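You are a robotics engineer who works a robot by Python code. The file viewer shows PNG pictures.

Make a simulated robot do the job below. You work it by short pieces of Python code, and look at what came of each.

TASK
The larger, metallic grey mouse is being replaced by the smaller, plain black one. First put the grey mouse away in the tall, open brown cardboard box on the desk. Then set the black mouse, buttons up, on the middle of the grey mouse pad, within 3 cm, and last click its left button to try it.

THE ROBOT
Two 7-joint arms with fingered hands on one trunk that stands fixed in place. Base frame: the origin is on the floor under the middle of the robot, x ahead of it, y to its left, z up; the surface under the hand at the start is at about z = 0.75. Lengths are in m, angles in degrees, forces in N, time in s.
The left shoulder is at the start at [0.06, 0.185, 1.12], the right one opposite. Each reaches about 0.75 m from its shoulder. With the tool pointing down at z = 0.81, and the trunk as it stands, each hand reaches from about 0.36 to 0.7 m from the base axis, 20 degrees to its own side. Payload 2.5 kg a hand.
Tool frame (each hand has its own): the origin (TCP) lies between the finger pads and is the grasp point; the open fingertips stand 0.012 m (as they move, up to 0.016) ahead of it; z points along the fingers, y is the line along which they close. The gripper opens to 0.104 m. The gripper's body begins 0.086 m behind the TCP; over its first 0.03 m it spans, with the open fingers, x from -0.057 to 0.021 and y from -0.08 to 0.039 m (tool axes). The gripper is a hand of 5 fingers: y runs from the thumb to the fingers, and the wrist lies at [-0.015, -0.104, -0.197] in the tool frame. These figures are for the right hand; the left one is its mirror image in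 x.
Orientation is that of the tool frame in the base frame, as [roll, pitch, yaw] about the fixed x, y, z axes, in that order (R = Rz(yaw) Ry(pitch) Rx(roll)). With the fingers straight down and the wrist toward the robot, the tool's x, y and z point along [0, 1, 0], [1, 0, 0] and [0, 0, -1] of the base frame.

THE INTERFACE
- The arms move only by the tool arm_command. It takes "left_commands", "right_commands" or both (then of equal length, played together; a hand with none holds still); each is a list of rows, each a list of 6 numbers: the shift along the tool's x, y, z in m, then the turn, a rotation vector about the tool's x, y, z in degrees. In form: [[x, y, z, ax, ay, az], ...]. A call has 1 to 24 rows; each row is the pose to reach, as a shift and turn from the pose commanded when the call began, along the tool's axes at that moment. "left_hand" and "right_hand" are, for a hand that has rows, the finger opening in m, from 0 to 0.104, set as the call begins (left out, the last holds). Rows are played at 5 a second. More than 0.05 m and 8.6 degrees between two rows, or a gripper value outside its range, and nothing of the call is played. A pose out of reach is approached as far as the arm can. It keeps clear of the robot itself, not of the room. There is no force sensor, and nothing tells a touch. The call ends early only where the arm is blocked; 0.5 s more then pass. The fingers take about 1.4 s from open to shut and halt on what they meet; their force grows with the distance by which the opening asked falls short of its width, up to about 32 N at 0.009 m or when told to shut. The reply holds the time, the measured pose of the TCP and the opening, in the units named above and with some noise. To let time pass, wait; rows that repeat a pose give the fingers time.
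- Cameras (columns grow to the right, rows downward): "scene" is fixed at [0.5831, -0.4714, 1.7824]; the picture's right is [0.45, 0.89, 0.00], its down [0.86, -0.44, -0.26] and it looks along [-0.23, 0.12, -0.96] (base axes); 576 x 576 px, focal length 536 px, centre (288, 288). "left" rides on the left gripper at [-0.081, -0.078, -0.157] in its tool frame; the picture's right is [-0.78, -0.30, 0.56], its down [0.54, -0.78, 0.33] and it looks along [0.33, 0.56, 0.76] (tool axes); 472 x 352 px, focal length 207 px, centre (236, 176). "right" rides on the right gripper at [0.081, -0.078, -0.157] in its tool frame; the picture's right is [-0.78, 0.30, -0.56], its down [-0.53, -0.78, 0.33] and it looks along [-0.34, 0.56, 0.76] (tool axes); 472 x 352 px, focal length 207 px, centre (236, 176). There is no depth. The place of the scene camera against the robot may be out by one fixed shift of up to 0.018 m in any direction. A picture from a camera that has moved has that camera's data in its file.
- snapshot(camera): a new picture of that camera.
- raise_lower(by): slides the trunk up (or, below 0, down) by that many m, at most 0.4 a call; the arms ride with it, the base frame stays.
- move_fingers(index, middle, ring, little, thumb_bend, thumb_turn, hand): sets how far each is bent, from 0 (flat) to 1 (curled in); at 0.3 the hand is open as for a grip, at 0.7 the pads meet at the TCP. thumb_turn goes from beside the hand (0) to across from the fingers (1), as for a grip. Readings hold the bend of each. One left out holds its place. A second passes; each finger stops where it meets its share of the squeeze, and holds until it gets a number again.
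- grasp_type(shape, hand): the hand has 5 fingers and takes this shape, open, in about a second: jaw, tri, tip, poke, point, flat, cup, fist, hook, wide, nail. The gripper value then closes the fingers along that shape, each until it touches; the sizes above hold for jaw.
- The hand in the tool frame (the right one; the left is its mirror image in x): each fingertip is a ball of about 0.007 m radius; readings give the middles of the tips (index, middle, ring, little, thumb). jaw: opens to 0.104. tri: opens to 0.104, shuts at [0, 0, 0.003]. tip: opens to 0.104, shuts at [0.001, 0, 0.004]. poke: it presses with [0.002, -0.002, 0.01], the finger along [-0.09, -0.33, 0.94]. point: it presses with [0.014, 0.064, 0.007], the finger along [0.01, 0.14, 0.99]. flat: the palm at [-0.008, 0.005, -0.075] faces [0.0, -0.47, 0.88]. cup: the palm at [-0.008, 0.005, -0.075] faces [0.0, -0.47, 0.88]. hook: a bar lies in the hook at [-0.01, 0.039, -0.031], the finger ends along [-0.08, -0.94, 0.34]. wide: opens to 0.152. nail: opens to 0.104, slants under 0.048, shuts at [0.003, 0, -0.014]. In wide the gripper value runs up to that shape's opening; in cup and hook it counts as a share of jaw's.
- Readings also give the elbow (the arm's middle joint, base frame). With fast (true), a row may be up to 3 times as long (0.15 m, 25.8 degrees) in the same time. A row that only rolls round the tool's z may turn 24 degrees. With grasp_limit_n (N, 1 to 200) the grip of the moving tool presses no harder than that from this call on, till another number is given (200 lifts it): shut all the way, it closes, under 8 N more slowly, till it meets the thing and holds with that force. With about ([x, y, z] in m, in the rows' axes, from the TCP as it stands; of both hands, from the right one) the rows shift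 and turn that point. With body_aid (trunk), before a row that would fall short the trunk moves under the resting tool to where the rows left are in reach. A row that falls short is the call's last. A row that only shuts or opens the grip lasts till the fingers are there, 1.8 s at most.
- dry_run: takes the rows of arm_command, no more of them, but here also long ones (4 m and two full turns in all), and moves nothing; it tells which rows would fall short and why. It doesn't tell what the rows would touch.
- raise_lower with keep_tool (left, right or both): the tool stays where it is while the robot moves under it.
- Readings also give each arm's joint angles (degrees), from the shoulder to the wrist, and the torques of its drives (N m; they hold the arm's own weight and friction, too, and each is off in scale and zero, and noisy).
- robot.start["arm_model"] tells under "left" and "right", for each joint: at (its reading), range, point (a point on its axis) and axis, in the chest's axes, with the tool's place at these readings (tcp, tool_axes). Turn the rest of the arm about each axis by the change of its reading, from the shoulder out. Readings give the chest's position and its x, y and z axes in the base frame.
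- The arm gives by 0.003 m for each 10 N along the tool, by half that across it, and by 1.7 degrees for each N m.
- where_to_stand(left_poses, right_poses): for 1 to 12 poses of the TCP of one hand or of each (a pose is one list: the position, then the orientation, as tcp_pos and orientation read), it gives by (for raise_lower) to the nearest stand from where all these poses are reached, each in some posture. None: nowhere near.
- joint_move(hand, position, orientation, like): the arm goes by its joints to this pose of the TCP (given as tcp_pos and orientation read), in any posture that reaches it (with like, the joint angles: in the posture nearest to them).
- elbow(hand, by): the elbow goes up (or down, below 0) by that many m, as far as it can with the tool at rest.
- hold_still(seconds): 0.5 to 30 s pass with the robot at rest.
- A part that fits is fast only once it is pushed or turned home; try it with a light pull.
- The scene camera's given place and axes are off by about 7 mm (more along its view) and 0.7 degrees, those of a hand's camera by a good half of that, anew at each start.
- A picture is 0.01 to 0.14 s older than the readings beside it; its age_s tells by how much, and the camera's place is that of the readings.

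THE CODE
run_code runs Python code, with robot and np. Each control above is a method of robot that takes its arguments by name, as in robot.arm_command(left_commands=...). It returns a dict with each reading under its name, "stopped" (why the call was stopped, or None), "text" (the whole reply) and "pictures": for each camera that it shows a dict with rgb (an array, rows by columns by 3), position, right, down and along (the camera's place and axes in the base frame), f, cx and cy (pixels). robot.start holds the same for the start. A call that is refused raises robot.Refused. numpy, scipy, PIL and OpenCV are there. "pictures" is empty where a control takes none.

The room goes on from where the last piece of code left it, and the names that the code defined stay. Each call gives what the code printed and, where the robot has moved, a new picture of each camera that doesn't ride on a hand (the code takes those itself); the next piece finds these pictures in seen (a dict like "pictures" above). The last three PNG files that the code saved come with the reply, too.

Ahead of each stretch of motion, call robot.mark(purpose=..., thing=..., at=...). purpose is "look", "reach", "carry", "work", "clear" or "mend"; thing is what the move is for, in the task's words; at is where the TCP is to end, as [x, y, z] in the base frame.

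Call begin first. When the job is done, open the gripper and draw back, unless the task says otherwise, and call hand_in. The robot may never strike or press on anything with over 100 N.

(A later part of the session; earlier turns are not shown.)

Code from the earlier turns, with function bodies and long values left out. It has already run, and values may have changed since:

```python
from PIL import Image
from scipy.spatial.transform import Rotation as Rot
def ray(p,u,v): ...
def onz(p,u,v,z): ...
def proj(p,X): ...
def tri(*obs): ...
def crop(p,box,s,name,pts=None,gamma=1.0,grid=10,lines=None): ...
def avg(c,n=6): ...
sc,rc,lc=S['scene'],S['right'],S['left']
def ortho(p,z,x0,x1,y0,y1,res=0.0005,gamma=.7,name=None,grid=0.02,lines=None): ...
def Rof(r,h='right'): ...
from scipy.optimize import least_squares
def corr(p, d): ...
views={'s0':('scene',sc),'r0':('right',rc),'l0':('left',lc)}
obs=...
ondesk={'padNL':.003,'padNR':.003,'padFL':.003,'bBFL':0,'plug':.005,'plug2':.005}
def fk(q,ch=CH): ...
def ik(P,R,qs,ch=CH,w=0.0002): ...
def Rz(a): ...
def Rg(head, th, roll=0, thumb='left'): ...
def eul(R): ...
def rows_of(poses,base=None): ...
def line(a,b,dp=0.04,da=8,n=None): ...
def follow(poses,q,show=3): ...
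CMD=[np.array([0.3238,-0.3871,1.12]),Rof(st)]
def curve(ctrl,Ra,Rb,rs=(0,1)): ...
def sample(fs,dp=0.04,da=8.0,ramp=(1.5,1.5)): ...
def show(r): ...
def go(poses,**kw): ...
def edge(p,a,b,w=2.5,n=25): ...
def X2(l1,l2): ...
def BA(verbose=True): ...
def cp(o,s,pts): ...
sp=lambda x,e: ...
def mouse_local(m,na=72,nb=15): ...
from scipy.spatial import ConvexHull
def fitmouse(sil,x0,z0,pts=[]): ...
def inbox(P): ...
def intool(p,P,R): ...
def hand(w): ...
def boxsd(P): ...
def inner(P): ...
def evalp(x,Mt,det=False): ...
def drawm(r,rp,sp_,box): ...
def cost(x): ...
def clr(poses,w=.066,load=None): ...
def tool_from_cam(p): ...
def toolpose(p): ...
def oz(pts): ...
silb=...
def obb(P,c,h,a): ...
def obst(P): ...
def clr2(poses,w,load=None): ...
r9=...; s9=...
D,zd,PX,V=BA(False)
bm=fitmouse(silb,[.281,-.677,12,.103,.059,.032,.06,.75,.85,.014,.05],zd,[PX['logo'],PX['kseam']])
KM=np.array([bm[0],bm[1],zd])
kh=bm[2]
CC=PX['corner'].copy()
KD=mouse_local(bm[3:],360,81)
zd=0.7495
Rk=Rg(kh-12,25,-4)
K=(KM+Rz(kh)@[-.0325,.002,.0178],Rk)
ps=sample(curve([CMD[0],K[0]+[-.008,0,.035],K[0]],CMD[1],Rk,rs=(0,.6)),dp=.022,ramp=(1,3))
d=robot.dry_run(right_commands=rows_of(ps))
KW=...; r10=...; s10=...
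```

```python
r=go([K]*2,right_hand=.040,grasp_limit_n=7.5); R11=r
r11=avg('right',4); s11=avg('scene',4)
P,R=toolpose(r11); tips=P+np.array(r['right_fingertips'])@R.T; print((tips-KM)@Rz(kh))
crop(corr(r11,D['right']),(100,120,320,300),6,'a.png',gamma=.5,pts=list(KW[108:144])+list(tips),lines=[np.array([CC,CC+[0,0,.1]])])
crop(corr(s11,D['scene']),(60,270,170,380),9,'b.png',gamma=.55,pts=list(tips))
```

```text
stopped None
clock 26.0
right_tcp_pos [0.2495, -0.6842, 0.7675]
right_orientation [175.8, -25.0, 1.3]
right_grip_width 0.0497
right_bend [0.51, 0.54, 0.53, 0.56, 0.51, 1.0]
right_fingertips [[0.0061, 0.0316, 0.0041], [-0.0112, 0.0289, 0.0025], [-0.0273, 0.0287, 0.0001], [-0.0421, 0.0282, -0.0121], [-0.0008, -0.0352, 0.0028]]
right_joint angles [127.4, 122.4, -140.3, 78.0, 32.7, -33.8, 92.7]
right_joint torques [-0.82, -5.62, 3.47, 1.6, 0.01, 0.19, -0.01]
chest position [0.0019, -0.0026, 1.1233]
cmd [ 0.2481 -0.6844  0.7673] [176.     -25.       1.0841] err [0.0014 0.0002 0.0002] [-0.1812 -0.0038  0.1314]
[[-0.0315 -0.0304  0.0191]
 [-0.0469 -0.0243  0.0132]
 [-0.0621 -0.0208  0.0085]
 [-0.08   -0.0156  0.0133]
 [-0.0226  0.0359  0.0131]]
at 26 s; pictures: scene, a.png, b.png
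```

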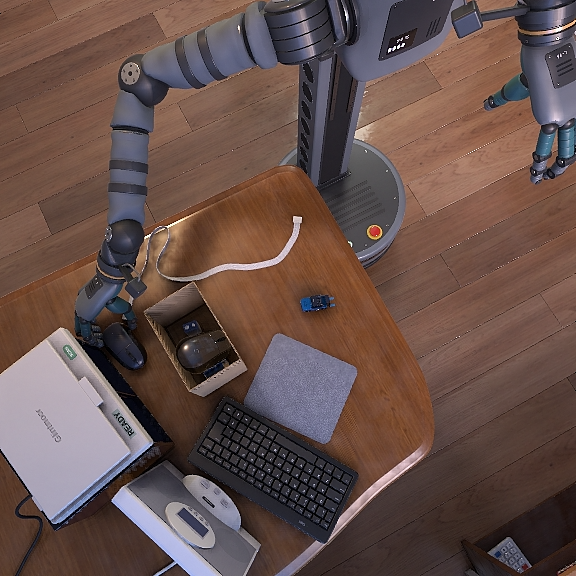

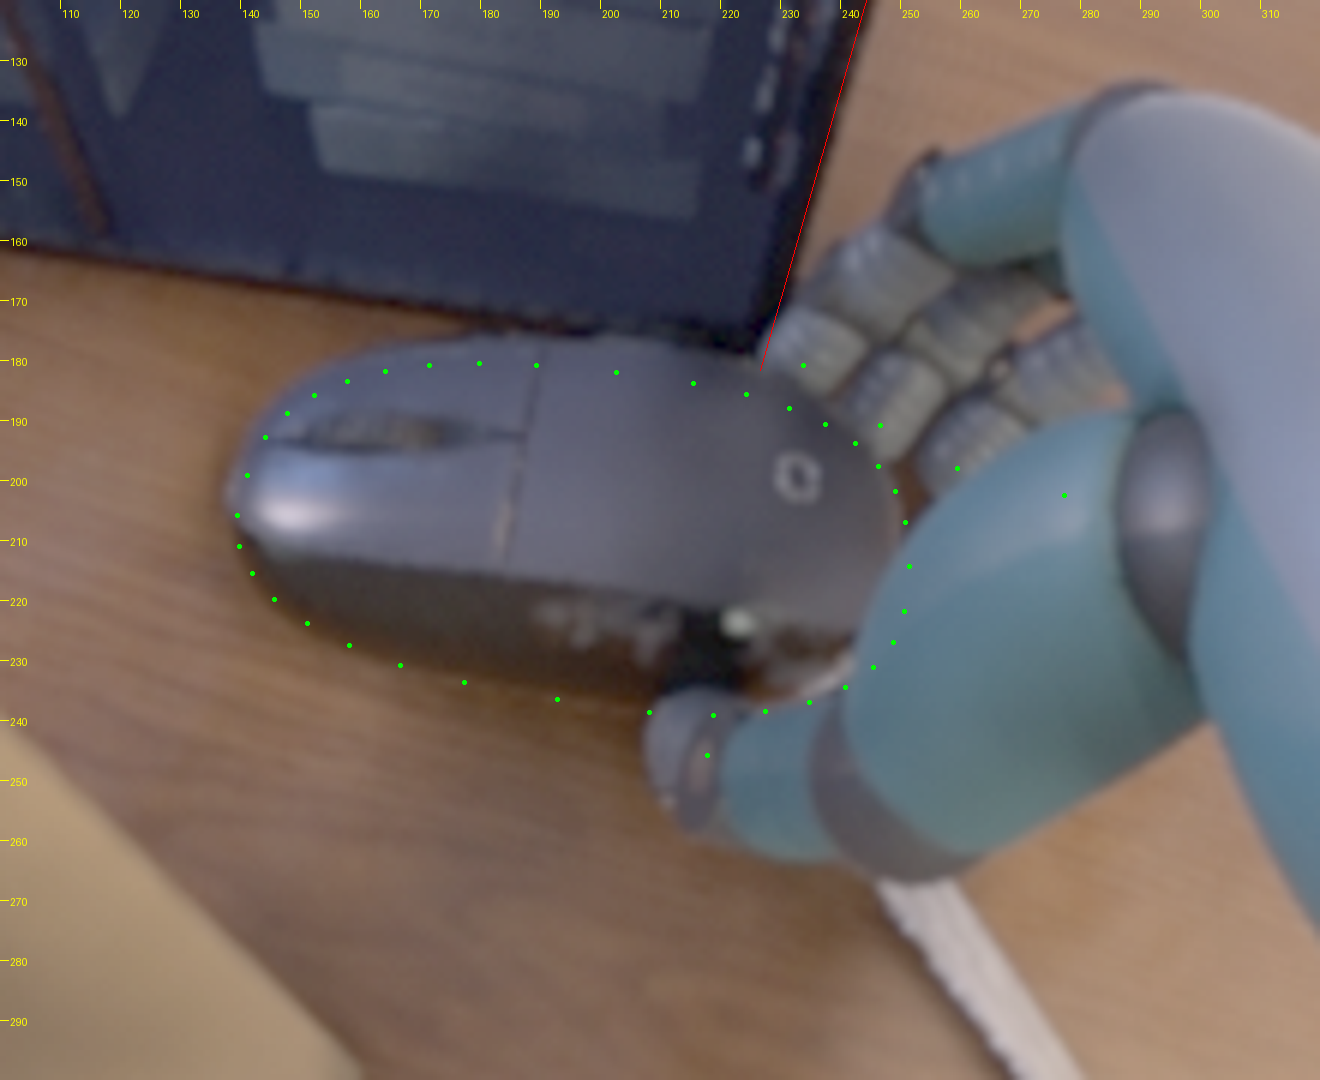

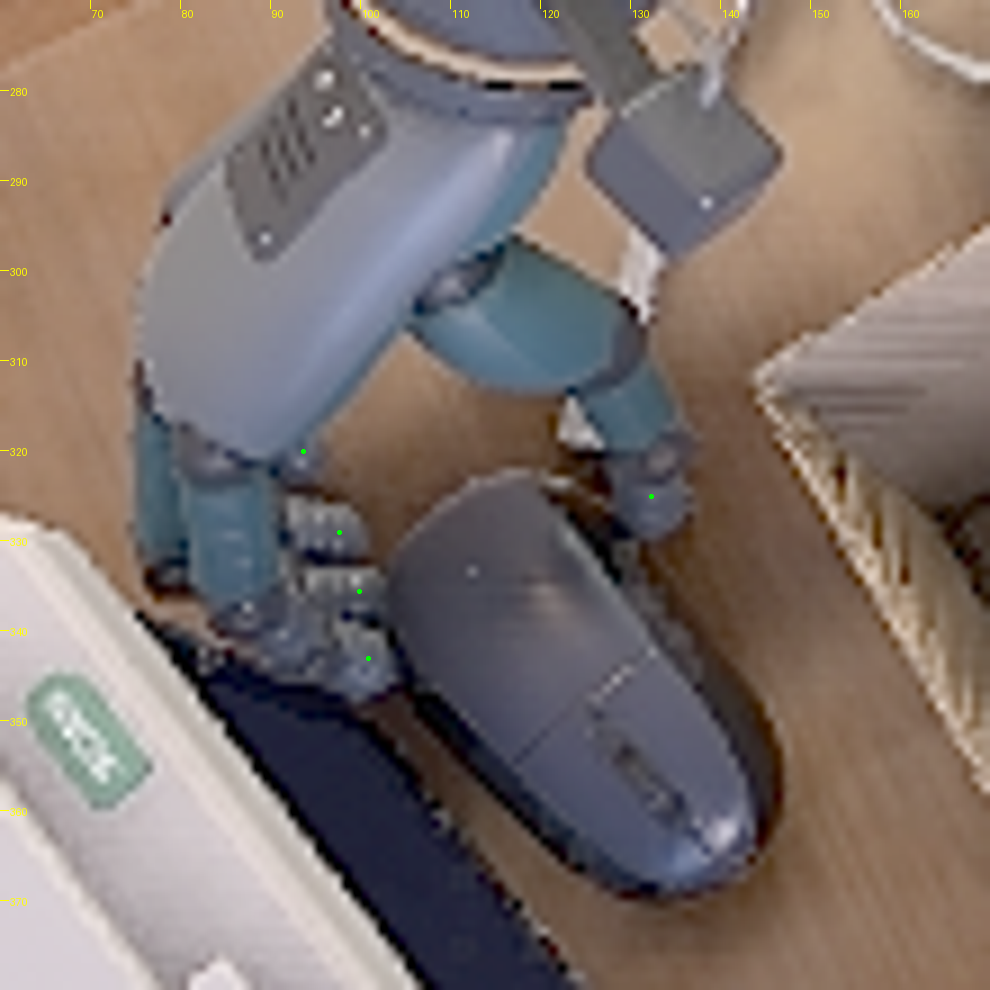

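```python
PADC=np.mean([PX['pad'+k] for k in ['NL','NR','FL','FR']],0); print(PADC)
robot.mark(purpose='carry',thing='black mouse',at=[0.48,-0.395,0.771])
Kloc=(KW+Rz(kh)@[.001,0,0]-toolpose(r11)[0])@toolpose(r11)[1]
ps=[K]+[(K[0]+Rz(kh)@np.array(o),Rk) for o in [(0,0,.001),(-.001,.002,.007),(-.003,.005,.016),(-.008,.008,.026)]]
r=go(ps,right_hand=.034,grasp_limit_n=12); R12=r
r12=avg('right',4); s12=avg('scene',4)
def drawk(r,rp,sp_,box):
    P,R=toolpose(rp); tips=P+np.array(r['right_fingertips'])@R.T; W=Kloc@R.T+P
    crop(corr(rp,D['right']),(100,120,320,300),6,'a.png',gamma=.5,pts=list(W[108:144])+list(tips))
    crop(corr(sp_,D['scene']),box,8,'b.png',gamma=.55,pts=list(tips)+list(W[108:144]))
drawk(r,r12,s12,(60,270,170,380))
```

```text
[ 0.507  -0.4129  0.7517]
stopped None
clock 27.6
right_tcp_pos [0.2378, -0.6771, 0.7936]
right_orientation [176.2, -25.0, 1.0]
right_grip_width 0.0463
right_bend [0.51, 0.54, 0.58, 0.59, 0.54, 1.0]
right_fingertips [[0.0065, 0.031, 0.0033], [-0.0119, 0.0274, 0.0041], [-0.0276, 0.0214, 0.0017], [-0.0429, 0.0248, -0.0116], [0.0, -0.0338, 0.0027]]
right_joint angles [120.1, 124.8, -131.6, 84.8, 35.4, -37.3, 90.7]
right_joint torques [0.14, -5.43, 5.48, 1.45, -0.59, 0.58, 0.02]
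chest position [0.0018, -0.0033, 1.1234]
cmd [ 0.2385 -0.6784  0.7933] [176.     -25.       1.0841] err [-0.0007  0.0013  0.0003] [0.1812 0.0033 0.0005]
at 28 s; pictures: scene, a.png, b.png
```

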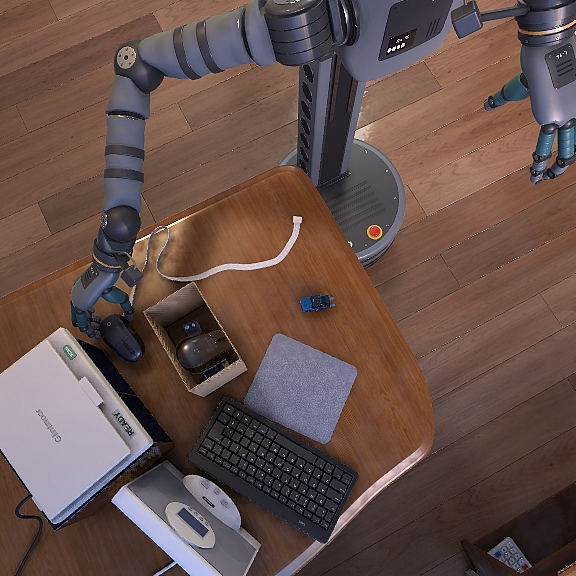

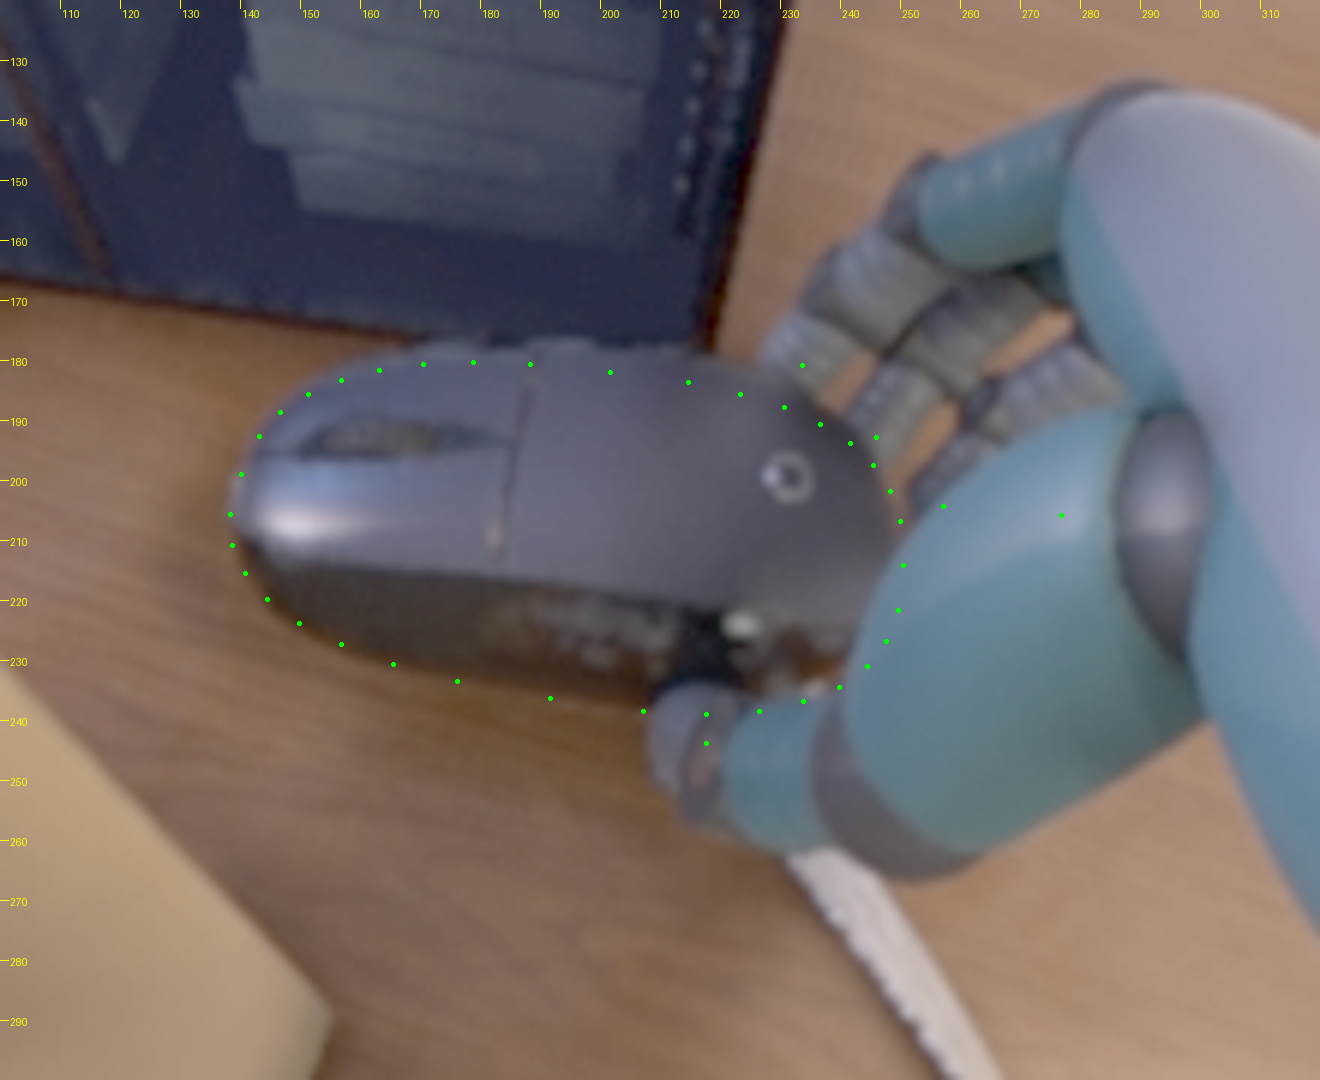

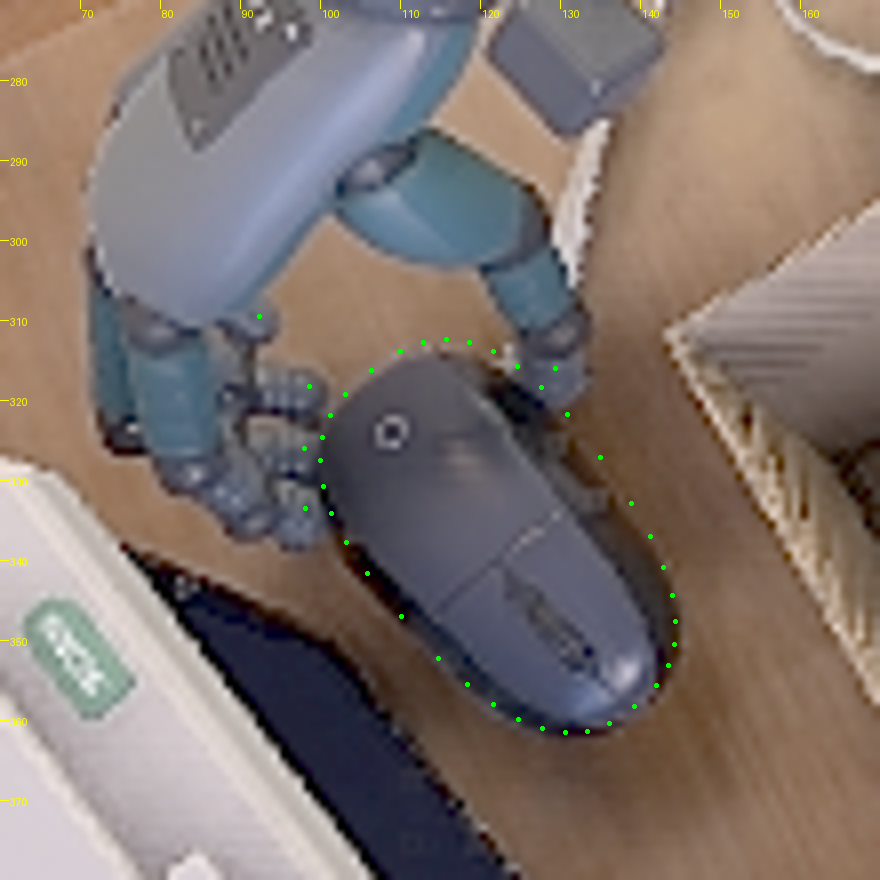

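```python
def kpose(rp,sp_,f):
    c=corr(rp,D['right']); s=corr(sp_,D['scene'])
    return {k:tri((c,*a),(s,*b)) for k,(a,b) in f.items()}
f10={'logo':((234.2,199.7),(111.8,331.8)),'seam':((188.7,192),(124.3,347.7))}
f12={'logo':((231.3,199.3),(109,323.8)),'seam':((186.2,193.5),(122,340))}
k10=kpose(r10,s10,f10); k12=kpose(r12,s12,f12); print(k10,k12)
for k in [k10,k12]:
    d=k['seam'][0]-k['logo'][0]; print(np.degrees(np.arctan2(d[1],d[0])),np.degrees(np.arcsin(d[2]/np.linalg.norm(d))),np.linalg.norm(d))
print(toolpose(r12)[0]-toolpose(r10)[0],k12['logo'][0]-k10['logo'][0],k12['seam'][0]-k10['seam'][0])
for mhd in [-30,-38,-45]:
    Rp=Rz(mhd-kh-1)@Rk; Pp=np.r_[PADC[:2],zd+.003]+Rz(mhd)@[-.0345,.002,.0178]
    print(mhd,Pp,robot.dry_run(right_commands=rows_of([(CMD[0]+[-.01,.01,.17],Rk),(Pp+[-.03,0,.19],Rp),(Pp,Rp),(Pp+[0,0,.08],Rp)]))['text'])
```

```text
{'logo': (array([ 0.25  , -0.6855,  0.7834]), [array([-0.1,  0.1]), array([-0.1,  0. ])]), 'seam': (array([ 0.2895, -0.6763,  0.7849]), [array([-0.4,  0.3]), array([-0.3, -0. ])])} {'logo': (array([ 0.2407, -0.6794,  0.8051]), [array([ 0.1, -0.1]), array([0.1, 0.1])]), 'seam': (array([ 0.2801, -0.6698,  0.8046]), [array([ 0.1, -0.1]), array([0.1, 0. ])])}
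13.138553283254549 2.23176898829377 0.040592433833150185
13.607222580442684 -0.7716163010249976 0.040548313264022785
[-0.0117  0.0075  0.0247] [-0.0093  0.0061  0.0217] [-0.0094  0.0064  0.0196]
-30 [ 0.4781 -0.3939  0.7703] right hand would fall short: row 2, 3 (row 2: joint 6, 7 at its end (1 is at the shoulder); short by 0.019 m and 3.0 degrees; another posture of the arm reaches the last pose; with body_aid the robot looks for a place from which the rows are in reach)
right fingertips at the last pose, as now bent (base frame): [[0.462, -0.42, 0.852], [0.452, -0.407, 0.844], [0.445, -0.392, 0.84], [0.429, -0.38, 0.845], [0.503, -0.37, 0.846]]
-38 [ 0.481  -0.3901  0.7703] right hand would fall short: row 2, 3 (row 2: joint 6, 7 at its end (1 is at the shoulder); short by 0.053 m and 8.0 degrees; another posture of the arm reaches the last pose; with body_aid the robot looks for a place from which the rows are in reach)
right fingertips at the last pose, as now bent (base frame): [[0.461, -0.413, 0.852], [0.453, -0.399, 0.844], [0.449, -0.384, 0.84], [0.435, -0.369, 0.845], [0.509, -0.369, 0.846]]
-45 [ 0.484  -0.3871  0.7703] right hand would fall short: row 2, 3, 4 (row 2: joint 6, 7 at its end (1 is at the shoulder); short by 0.077 m and 12.0 degrees; another posture of the arm reaches the last pose; with body_aid the robot looks for a place from which the rows are in reach)
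right fingertips at the last pose, as now bent (base frame): [[0.461, -0.408, 0.852], [0.455, -0.392, 0.844], [0.453, -0.377, 0.84], [0.44, -0.361, 0.845], [0.514, -0.37, 0.846]]
at 28 s; pictures: scene
```

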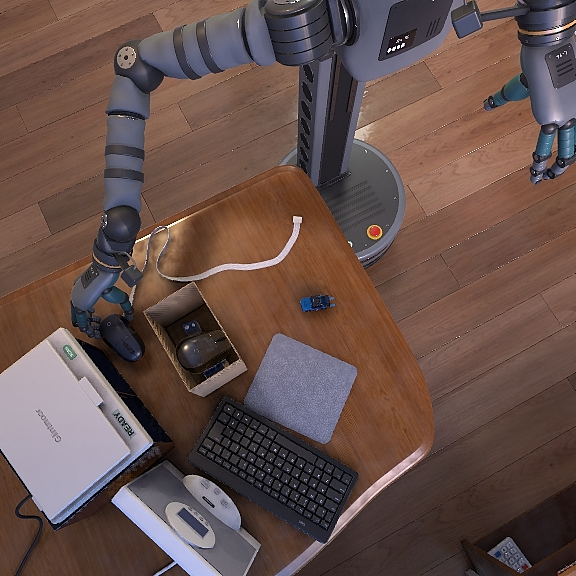

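```python
P12,R12m=toolpose(r12)
# mouse frame in the tool
Rmw=Rz(kh+.5)@Rot.from_euler('y',3,degrees=True).as_matrix()
Pmw=k12['seam'][0]-Rmw@[.0092,0,.0354]
Rkm=R12m.T@Rmw; Pkm=R12m.T@(Pmw-P12); print(Pkm)
Kt=mouse_local(bm[3:],36,9)@Rkm.T+Pkm; Kloc=mouse_local(bm[3:],36,7)@Rkm.T+Pkm
def place(mhd,pitch=1.0):
    Rw=Rz(mhd)@Rot.from_euler('y',pitch,degrees=True).as_matrix(); R=Rw@Rkm.T
    return np.r_[PADC[:2],zd+.003+.0005]-R@Pkm,R
def carry(Pl,top):
    A=CMD[0]+[-.016,.008,.125]; Rmid=Rz(top)@CMD[1]
    M=np.array([0.36,-0.475,0.968])
    f1=curve([CMD[0],CMD[0]+[-.016,.008,.05],A],CMD[1],CMD[1])
    f2=curve([A,A+[0,0,.06],[0.29,-0.56,0.975],M],CMD[1],Rmid)
    f3=curve([M,[0.43,-0.39,0.96],Pl[0]+[0,0,.12],Pl[0]+[0,0,.02]],Rmid,Pl[1],rs=(0.1,1))
    return sample([f1,f2,f3],dp=.032,da=6,ramp=(2,2.5))
for mhd in [-25,-32,-38,-44]:
    Pl=place(mhd); ps=carry(Pl,-10)
    print(mhd,len(ps),Pl[0],eul(Pl[1]),robot.dry_run(right_commands=rows_of(ps[-22:]+[Pl,(Pl[0]+[0,0,.05],Pl[1])]))['text'].split('\n')[0])
clr2(ps,.056,Kt)
```

```text
[ 0.0193 -0.0054  0.0338]
-25 22 [ 0.479  -0.3957  0.7747] [176.7449 -26.8311 -37.659 ] every row is in reach
-32 23 [ 0.4813 -0.3924  0.7747] [176.7449 -26.8311 -44.659 ] every row is in reach
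-38 23 [ 0.4836 -0.3899  0.7747] [176.7449 -26.8311 -50.659 ] every row is in reach
-44 23 [ 0.4861 -0.3876  0.7747] [176.7449 -26.8311 -56.659 ] every row is in reach
[ 0.2349 -0.6766  0.8057] [0.018 0.04  0.052 0.04 ] [0.02  0.092 0.042 0.032]
[ 0.2294 -0.6739  0.8302] [0.024 0.037 0.054 0.065] [0.024 0.072 0.039 0.056]
[ 0.2251 -0.6717  0.8617] [0.029 0.031 0.057 0.096] [0.028 0.046 0.037 0.088]
[ 0.2229 -0.6706  0.8935] [0.032 0.024 0.058 0.128] [0.029 0.028 0.036 0.12 ]
[ 0.2228 -0.6699  0.9252] [0.035 0.023 0.06  0.16 ] [0.03  0.025 0.037 0.151]
[ 0.2324 -0.6545  0.9504] [0.053 0.029 0.058 0.185] [0.048 0.036 0.038 0.177]
[ 0.2481 -0.63    0.9625] [0.073 0.046 0.056 0.197] [0.07  0.055 0.04  0.189]
[ 0.2658 -0.6034  0.9684] [0.094 0.068 0.056 0.203] [0.091 0.076 0.044 0.195]
[ 0.2831 -0.578   0.971 ] [0.112 0.089 0.058 0.205] [0.11  0.096 0.047 0.197]
[ 0.3013 -0.552   0.9717] [0.131 0.11  0.056 0.206] [0.129 0.116 0.047 0.198]
[ 0.3198 -0.5266  0.9712] [0.149 0.131 0.055 0.206] [0.147 0.135 0.047 0.198]
[ 0.3391 -0.5011  0.9699] [0.167 0.151 0.054 0.204] [0.166 0.155 0.046 0.196]
[ 0.359  -0.4763  0.9681] [0.185 0.17  0.052 0.202] [0.183 0.173 0.044 0.194]
[ 0.3805 -0.4519  0.9639] [0.202 0.188 0.049 0.198] [0.201 0.192 0.043 0.19 ]
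[ 0.4019 -0.4316  0.9556] [0.215 0.205 0.049 0.19 ] [0.21  0.203 0.042 0.182]
[ 0.4224 -0.4155  0.9428] [0.225 0.217 0.049 0.177] [0.216 0.212 0.045 0.17 ]
[ 0.44   -0.4043  0.9269] [0.231 0.225 0.047 0.161] [0.221 0.218 0.051 0.154]
[ 0.4559 -0.3963  0.9066] [0.237 0.232 0.051 0.14 ] [0.224 0.222 0.061 0.134]
[ 0.4688 -0.3914  0.8827] [0.242 0.238 0.06  0.116] [0.225 0.226 0.07  0.11 ]
[ 0.4781 -0.3888  0.8567] [0.245 0.245 0.066 0.09 ] [0.223 0.229 0.075 0.085]
[ 0.4841 -0.3878  0.8264] [0.248 0.256 0.07  0.06 ] [0.22  0.234 0.078 0.055]
[ 0.4859 -0.3876  0.8051] [0.25  0.264 0.072 0.038] [0.217 0.239 0.078 0.034]
[ 0.4861 -0.3876  0.7947] [0.251 0.269 0.073 0.028] [0.215 0.242 0.077 0.023]
at 28 s; pictures: scene
```

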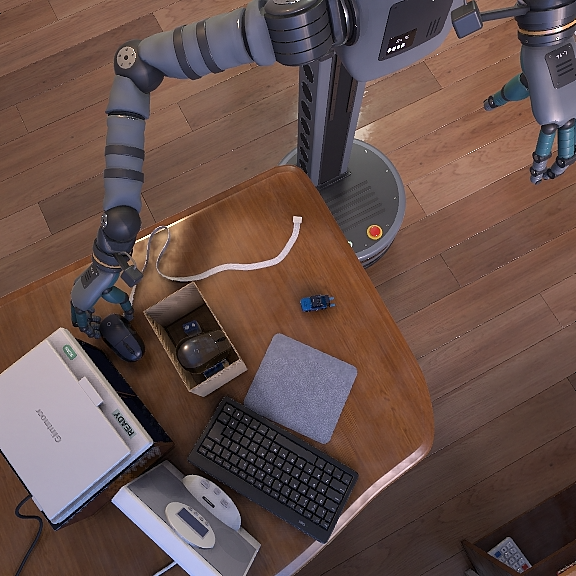

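```python
Pl=place(-39); ps=carry(Pl,-10); print(len(ps))
d=robot.dry_run(right_commands=rows_of(ps)); print(d['text'])
if 'every row is in reach' in d['text']:
    robot.mark(purpose='carry',thing='black mouse',at=Pl[0].tolist())
    r=go(ps); R13=r
    r13=avg('right',4); s13=avg('scene',4)
    drawk(r,r13,s13,(235,320,365,450))
```

```text
23
every row is in reach
right fingertips at the last pose, as now bent (base frame): [[0.464, -0.413, 0.796], [0.456, -0.398, 0.788], [0.452, -0.383, 0.783], [0.438, -0.368, 0.788], [0.512, -0.369, 0.791]]
stopped None
clock 32.7
right_tcp_pos [0.4856, -0.3882, 0.7955]
right_orientation [177.1, -26.8, -51.7]
right_grip_width 0.0364
right_bend [0.62, 0.58, 0.58, 0.59, 0.57, 1.0]
right_fingertips [[0.0046, 0.0192, 0.0024], [-0.0097, 0.0242, 0.0025], [-0.0276, 0.0214, 0.0017], [-0.0433, 0.0241, -0.0118], [0.0009, -0.0198, 0.0009]]
right_joint angles [66.1, 34.0, -80.5, 57.9, 43.3, -110.9, 173.8]
right_joint torques [10.09, 2.03, 2.78, 0.81, -0.59, -0.7, -0.02]
chest position [0.0042, -0.0011, 1.1206]
cmd [ 0.484  -0.3895  0.7947] [176.7449 -26.8311 -51.659 ] err [0.0016 0.0013 0.0008] [ 0.2209 -0.2294  0.1191]
at 33 s; pictures: scene, a.png, b.png
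```

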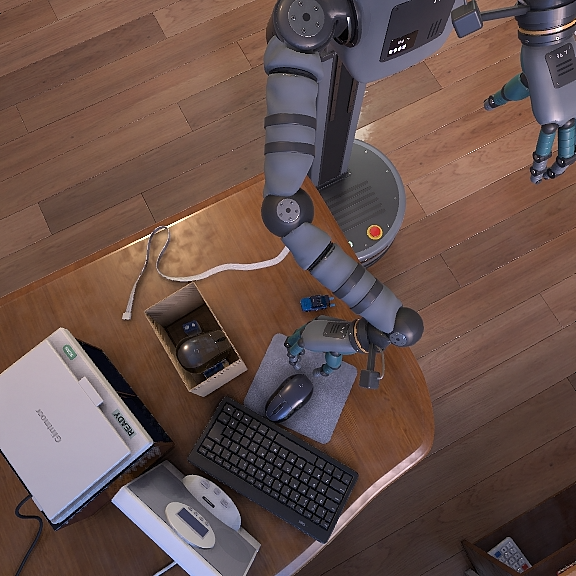

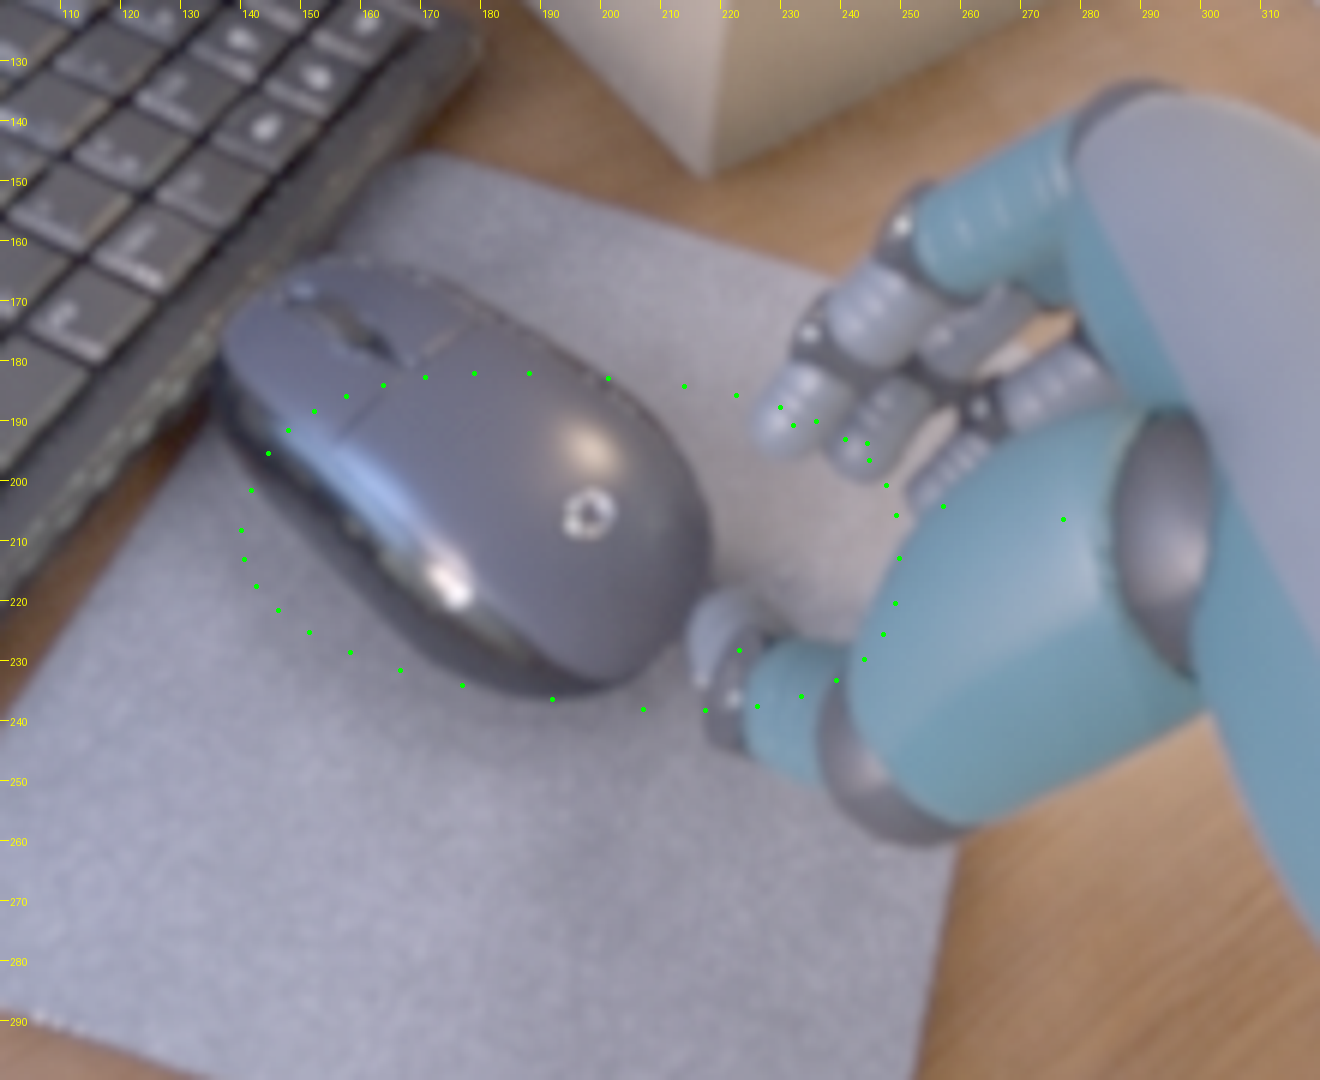

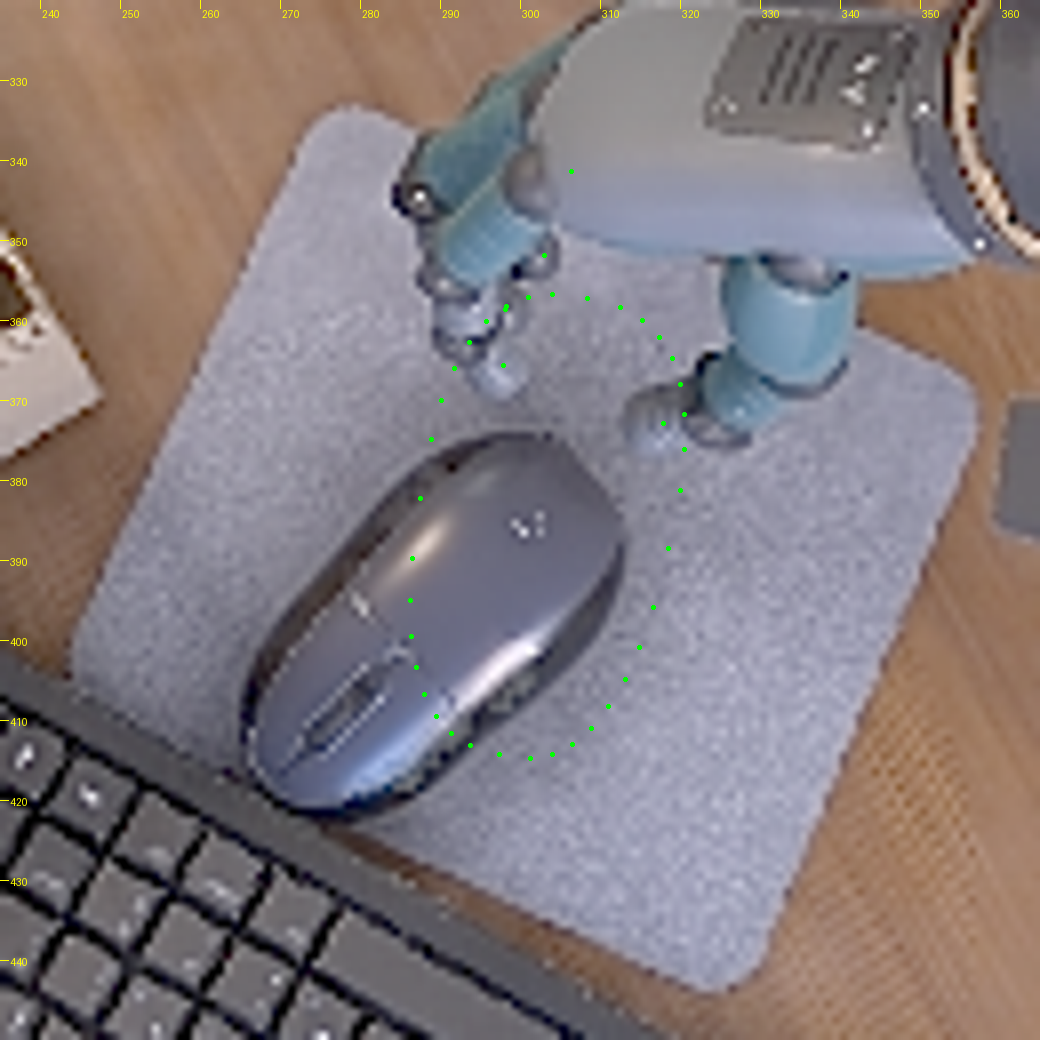

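```python
views['r13']=('right',r13); V['r13']=corr(r13,D['right']); V['s13']=corr(s13,D['scene'])
k13=kpose(r13,s13,{'logo':((198.3,205.5),(301,385)),'seam':((167.5,181),(285.8,401))}); print(k13)
d=k13['seam'][0]-k13['logo'][0]; h13=np.degrees(np.arctan2(d[1],d[0])); print(h13,np.degrees(np.arcsin(d[2]/np.linalg.norm(d))))
sil13={'s13':cp((235,320),8,[(520,432),(440,455),(380,510),(300,600),(250,675),(240,740),(265,795),(330,822),(410,800),(500,725),(590,645),(624,570),(610,495),(570,450)]),
'r13':cp((100,120),6,[(215,370),(240,305),(330,255),(430,278),(530,335),(640,405),(700,490),(712,570),(660,660),(600,692),(520,695),(430,655),(330,560),(240,450)])}
def fitpose(sil,x0,z0,pts=[]):
    L=mouse_local(bm[3:])
    def f(x):
        M=L@Rz(x[2]).T+[x[0],x[1],z0]; r=[]
        for v,q in sil.items():
            E=ConvexHull(proj(V[v],M)).equations; r+=list((q@E[:,:2].T+E[:,2]).max(1)/0.5)
        return r
    s=least_squares(f,x0,x_scale=[.01,.01,5],loss='soft_l1',diff_step=1e-4); print('cost',s.cost); return s.x
x13=fitpose(sil13,[.512,-.449,h13],zd+.003); print(x13,'off centre',x13[:2]-PADC[:2],np.linalg.norm(x13[:2]-PADC[:2]))
df=np.abs(s13['rgb'].astype(int)-sc['rgb'].astype(int)).max(2)
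Image.fromarray(np.clip(df*4,0,255).astype(np.uint8)).resize((1152,1152)).save('a.png')
ortho(V['s13'],zd+.012,0.38,0.64,-0.56,-0.28,res=0.00028,grid=.02,name='b.png',gamma=.6)
M13=np.array([x13[0],x13[1],zd+.003])
for hh in [-52,-58,-64,-70]:
    for th in [25,35]:
        Rr=Rg(hh,th,-5); Pr=M13+Rz(x13[2])@[-.010,0,.019]
        print(hh,th,robot.dry_run(right_commands=rows_of([(CMD[0]+[0,0,.02],CMD[1]),(Pr+[0,.01,.03],Rr),(Pr,Rr)]))['text'].split('\n')[0][:230])
```

```text
{'logo': (array([ 0.5055, -0.4121,  0.781 ]), [array([-0.1,  0. ]), array([-0. , -0.1])]), 'seam': (array([ 0.5189, -0.4508,  0.7858]), [array([ 0.2, -0.1]), array([0. , 0.1])])}
-70.90063102581222 6.596500709705677
cost 20.751726391243395
[  0.5158  -0.4425 -73.7176] off centre [ 0.0088 -0.0295] 0.03083172243146135
-52 25 right hand would fall short: row 3 (row 3: joint 4 at its end (1 is at the shoulder); short by 0.014 m and 0.0 degrees; the last pose is in reach with the trunk moved by -0.05 m; with body_aid the robot looks for a place from whic
-52 35 every row is in reach
-58 25 right hand would fall short: row 2, 3 (row 2: the arm is stretched; short by 0.007 m and 1.0 degrees; the last pose is in reach with the trunk moved by -0.1 m; with body_aid the robot looks for a place from which the rows are in r
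-58 35 right hand would fall short: row 3 (row 3: the arm is stretched; short by 0.025 m and 0.0 degrees; the last pose is in reach with the trunk moved by -0.05 m; with body_aid the robot looks for a place from which the rows are in rea
-64 25 right hand would fall short: row 2, 3 (row 2: the arm is stretched; short by 0.018 m and 5.0 degrees; no clear posture reaches the last pose from here; it does with the tool turned by [12.0, -24.0, 13.0] degrees about the base axe
-64 35 right hand would fall short: row 2, 3 (row 2: the arm is stretched; short by 0.011 m and 3.0 degrees; the last pose is in reach with the trunk moved by -0.1 m; with body_aid the robot looks for a place from which the rows are in r
-70 25 right hand would fall short: row 2, 3 (row 2: the arm is stretched; short by 0.021 m and 8.0 degrees; no clear posture reaches the last pose from here; it does with the tool turned by [9.0, -26.0, 13.0] degrees about the base axes
-70 35 right hand would fall short: row 2, 3 (row 2: the arm is stretched; short by 0.019 m and 8.0 degrees; no clear posture reaches the last pose from here; it does with the tool turned by [8.0, -23.0, 17.0] degrees about the base axes
at 33 s; pictures: scene, a.png, b.png
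```

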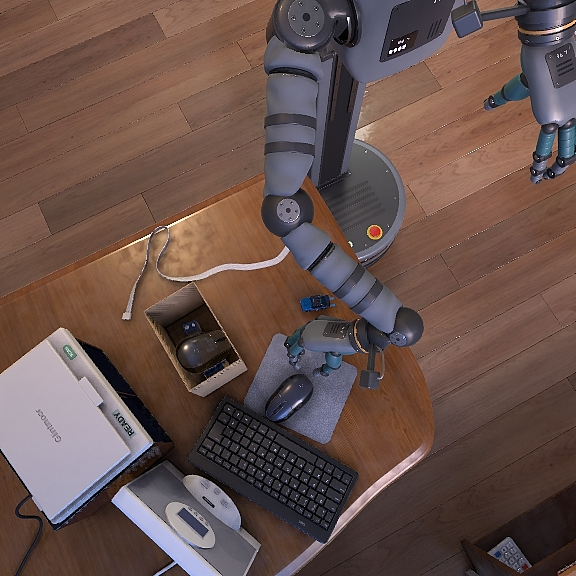

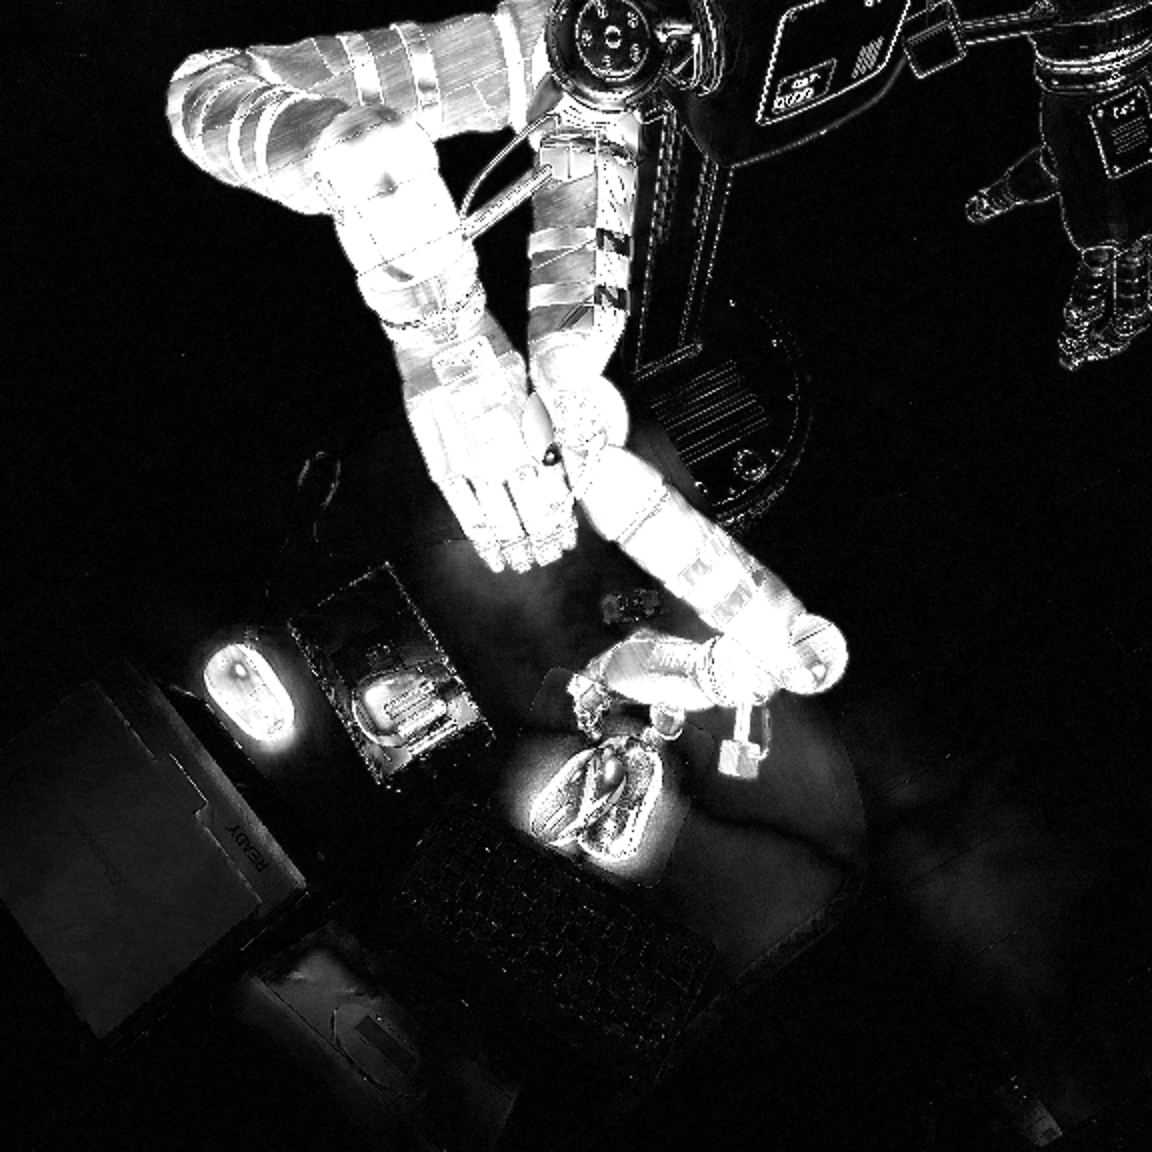

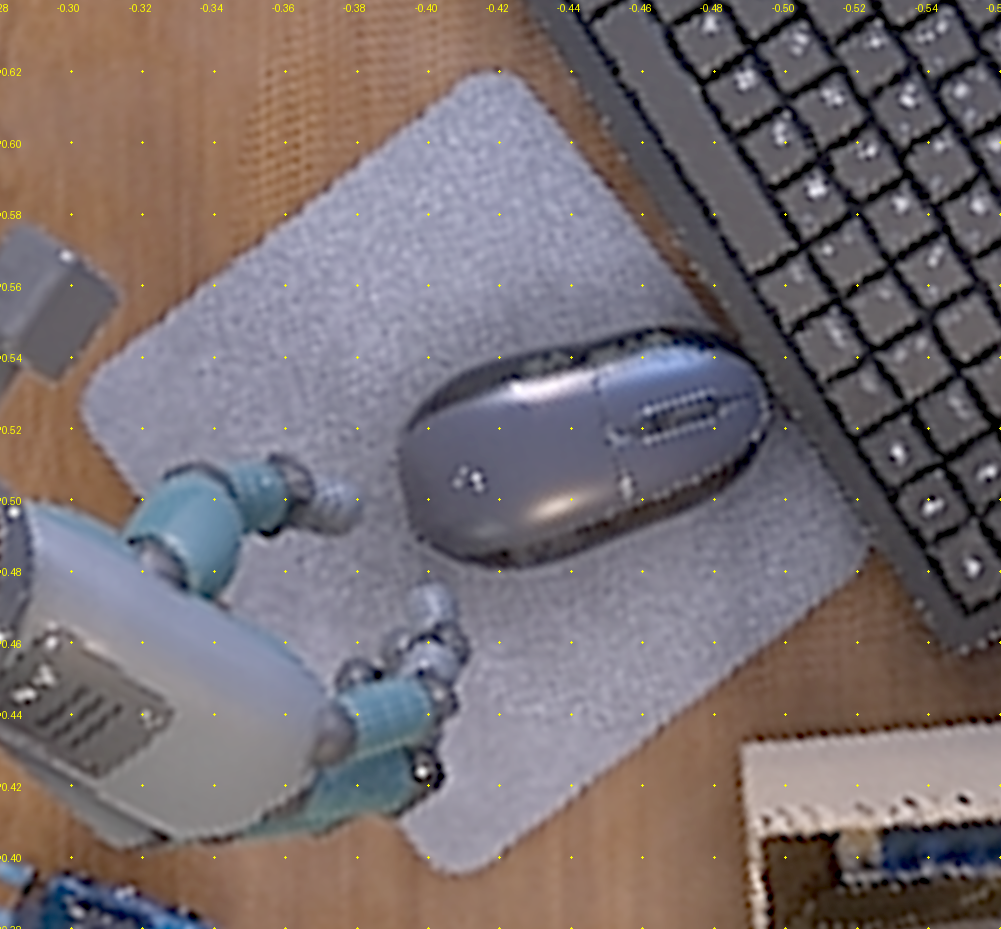

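```python
mh13=-73.0; zp=zd+.003
Rr=Rg(-53,32,-4); Pr=M13+Rz(mh13)@[-.015,0,.0190]
for w in [.092,.058]:
    t=w/2+.0075; print(w,(np.array([[.006,t,.0045],[-.0105,t,.004],[-.0275,t,0.0005],[-.042,t,-.013],[0,-t,.003]])@Rr.T+Pr-M13)@Rz(mh13))
f=curve([CMD[0],M13+Rz(mh13)@[-.045,0,.052],Pr+[0,0,.028],Pr],CMD[1],Rr,rs=(0,.7))
ps=[f(s) for s in [.04,.13,.3,.52,.73,.9,1]]
Mw=mouse_local(bm[3:],72,15)@Rz(mh13).T+M13
for i,(P,R) in enumerate(ps):
    Hd=hand(min(.092,.036+.014*i)); X=Hd[:,:3]@R.T+P
    print(P,round((np.linalg.norm(X[:,None]-Mw[None],axis=2).min(1)-Hd[:,3]).min(),4),np.round((obst(X)-Hd[:,3]).min(1),3))
d=robot.dry_run(right_commands=rows_of(ps)); print(d['text'])
if 'every row is in reach' in d['text']:
    robot.mark(purpose='mend',thing='black mouse',at=Pr.tolist())
    r=go(ps,right_hand=.092,grasp_limit_n=12); R14=r
    r14=avg('right',4); s14=avg('scene',4)
    P,R=toolpose(r14); Kloc=(mouse_local(bm[3:],36,7)@Rz(mh13).T+M13-P)@R
    print((P+np.array(r['right_fingertips'])@R.T-M13)@Rz(mh13))
    drawk(r,r14,s14,(235,320,365,450))
```

```text
0.092 [[ 0.0085 -0.0486  0.0215]
 [-0.0049 -0.0534  0.0132]
 [-0.0203 -0.0587  0.0072]
 [-0.0388 -0.0645  0.0109]
 [-0.0298  0.0512  0.0133]]
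0.058 [[ 0.0033 -0.0324  0.0205]
 [-0.0101 -0.0373  0.0122]
 [-0.0255 -0.0426  0.0062]
 [-0.0441 -0.0484  0.0099]
 [-0.0246  0.035   0.0143]]
[ 0.4862 -0.3908  0.7958] 0.0167 [0.251 0.267 0.077 0.028]
[ 0.4908 -0.3942  0.7977] 0.0185 [0.243 0.26  0.07  0.03 ]
[ 0.4981 -0.4022  0.7993] 0.0199 [0.231 0.249 0.061 0.032]
[ 0.5052 -0.4135  0.7968] 0.0198 [0.216 0.236 0.047 0.029]
[ 0.5094 -0.4228  0.7893] 0.0204 [0.203 0.228 0.035 0.022]
[ 0.5111 -0.4273  0.7792] 0.0162 [0.199 0.229 0.032 0.012]
[ 0.5114 -0.4281  0.7715] 0.0137 [0.198 0.232 0.031 0.004]
every row is in reach
right fingertips at the last pose, as now bent (base frame): [[0.5, -0.441, 0.774], [0.488, -0.434, 0.767], [0.48, -0.422, 0.758], [0.466, -0.406, 0.761], [0.526, -0.418, 0.772]]
stopped None
clock 35.1
right_tcp_pos [0.5132, -0.4263, 0.7715]
right_orientation [176.0, -31.9, -52.9]
right_grip_width 0.094
right_bend [0.34, 0.35, 0.34, 0.36, 0.33, 0.98]
right_fingertips [[0.006, 0.0527, 0.0041], [-0.0113, 0.0526, 0.0041], [-0.028, 0.0544, 0.0006], [-0.0434, 0.0531, -0.0173], [-0.0002, -0.054, 0.0032]]
right_joint angles [66.0, 22.5, -82.4, 28.4, 37.7, -96.3, 166.9]
right_joint torques [10.52, 1.89, 1.53, 0.43, -0.77, -0.61, -0.01]
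chest position [0.0043, -0.0011, 1.1205]
cmd [ 0.5114 -0.4281  0.7715] [176. -32. -53.] err [ 0.0018  0.0018 -0.    ] [0.0798 0.0603 0.1   ]
[[ 0.0066 -0.0454  0.0222]
 [-0.0073 -0.0504  0.013 ]
 [-0.0218 -0.0574  0.0073]
 [-0.0438 -0.0627  0.0142]
 [-0.0319  0.054   0.0136]]
at 35 s; pictures: scene, a.png, b.png
```

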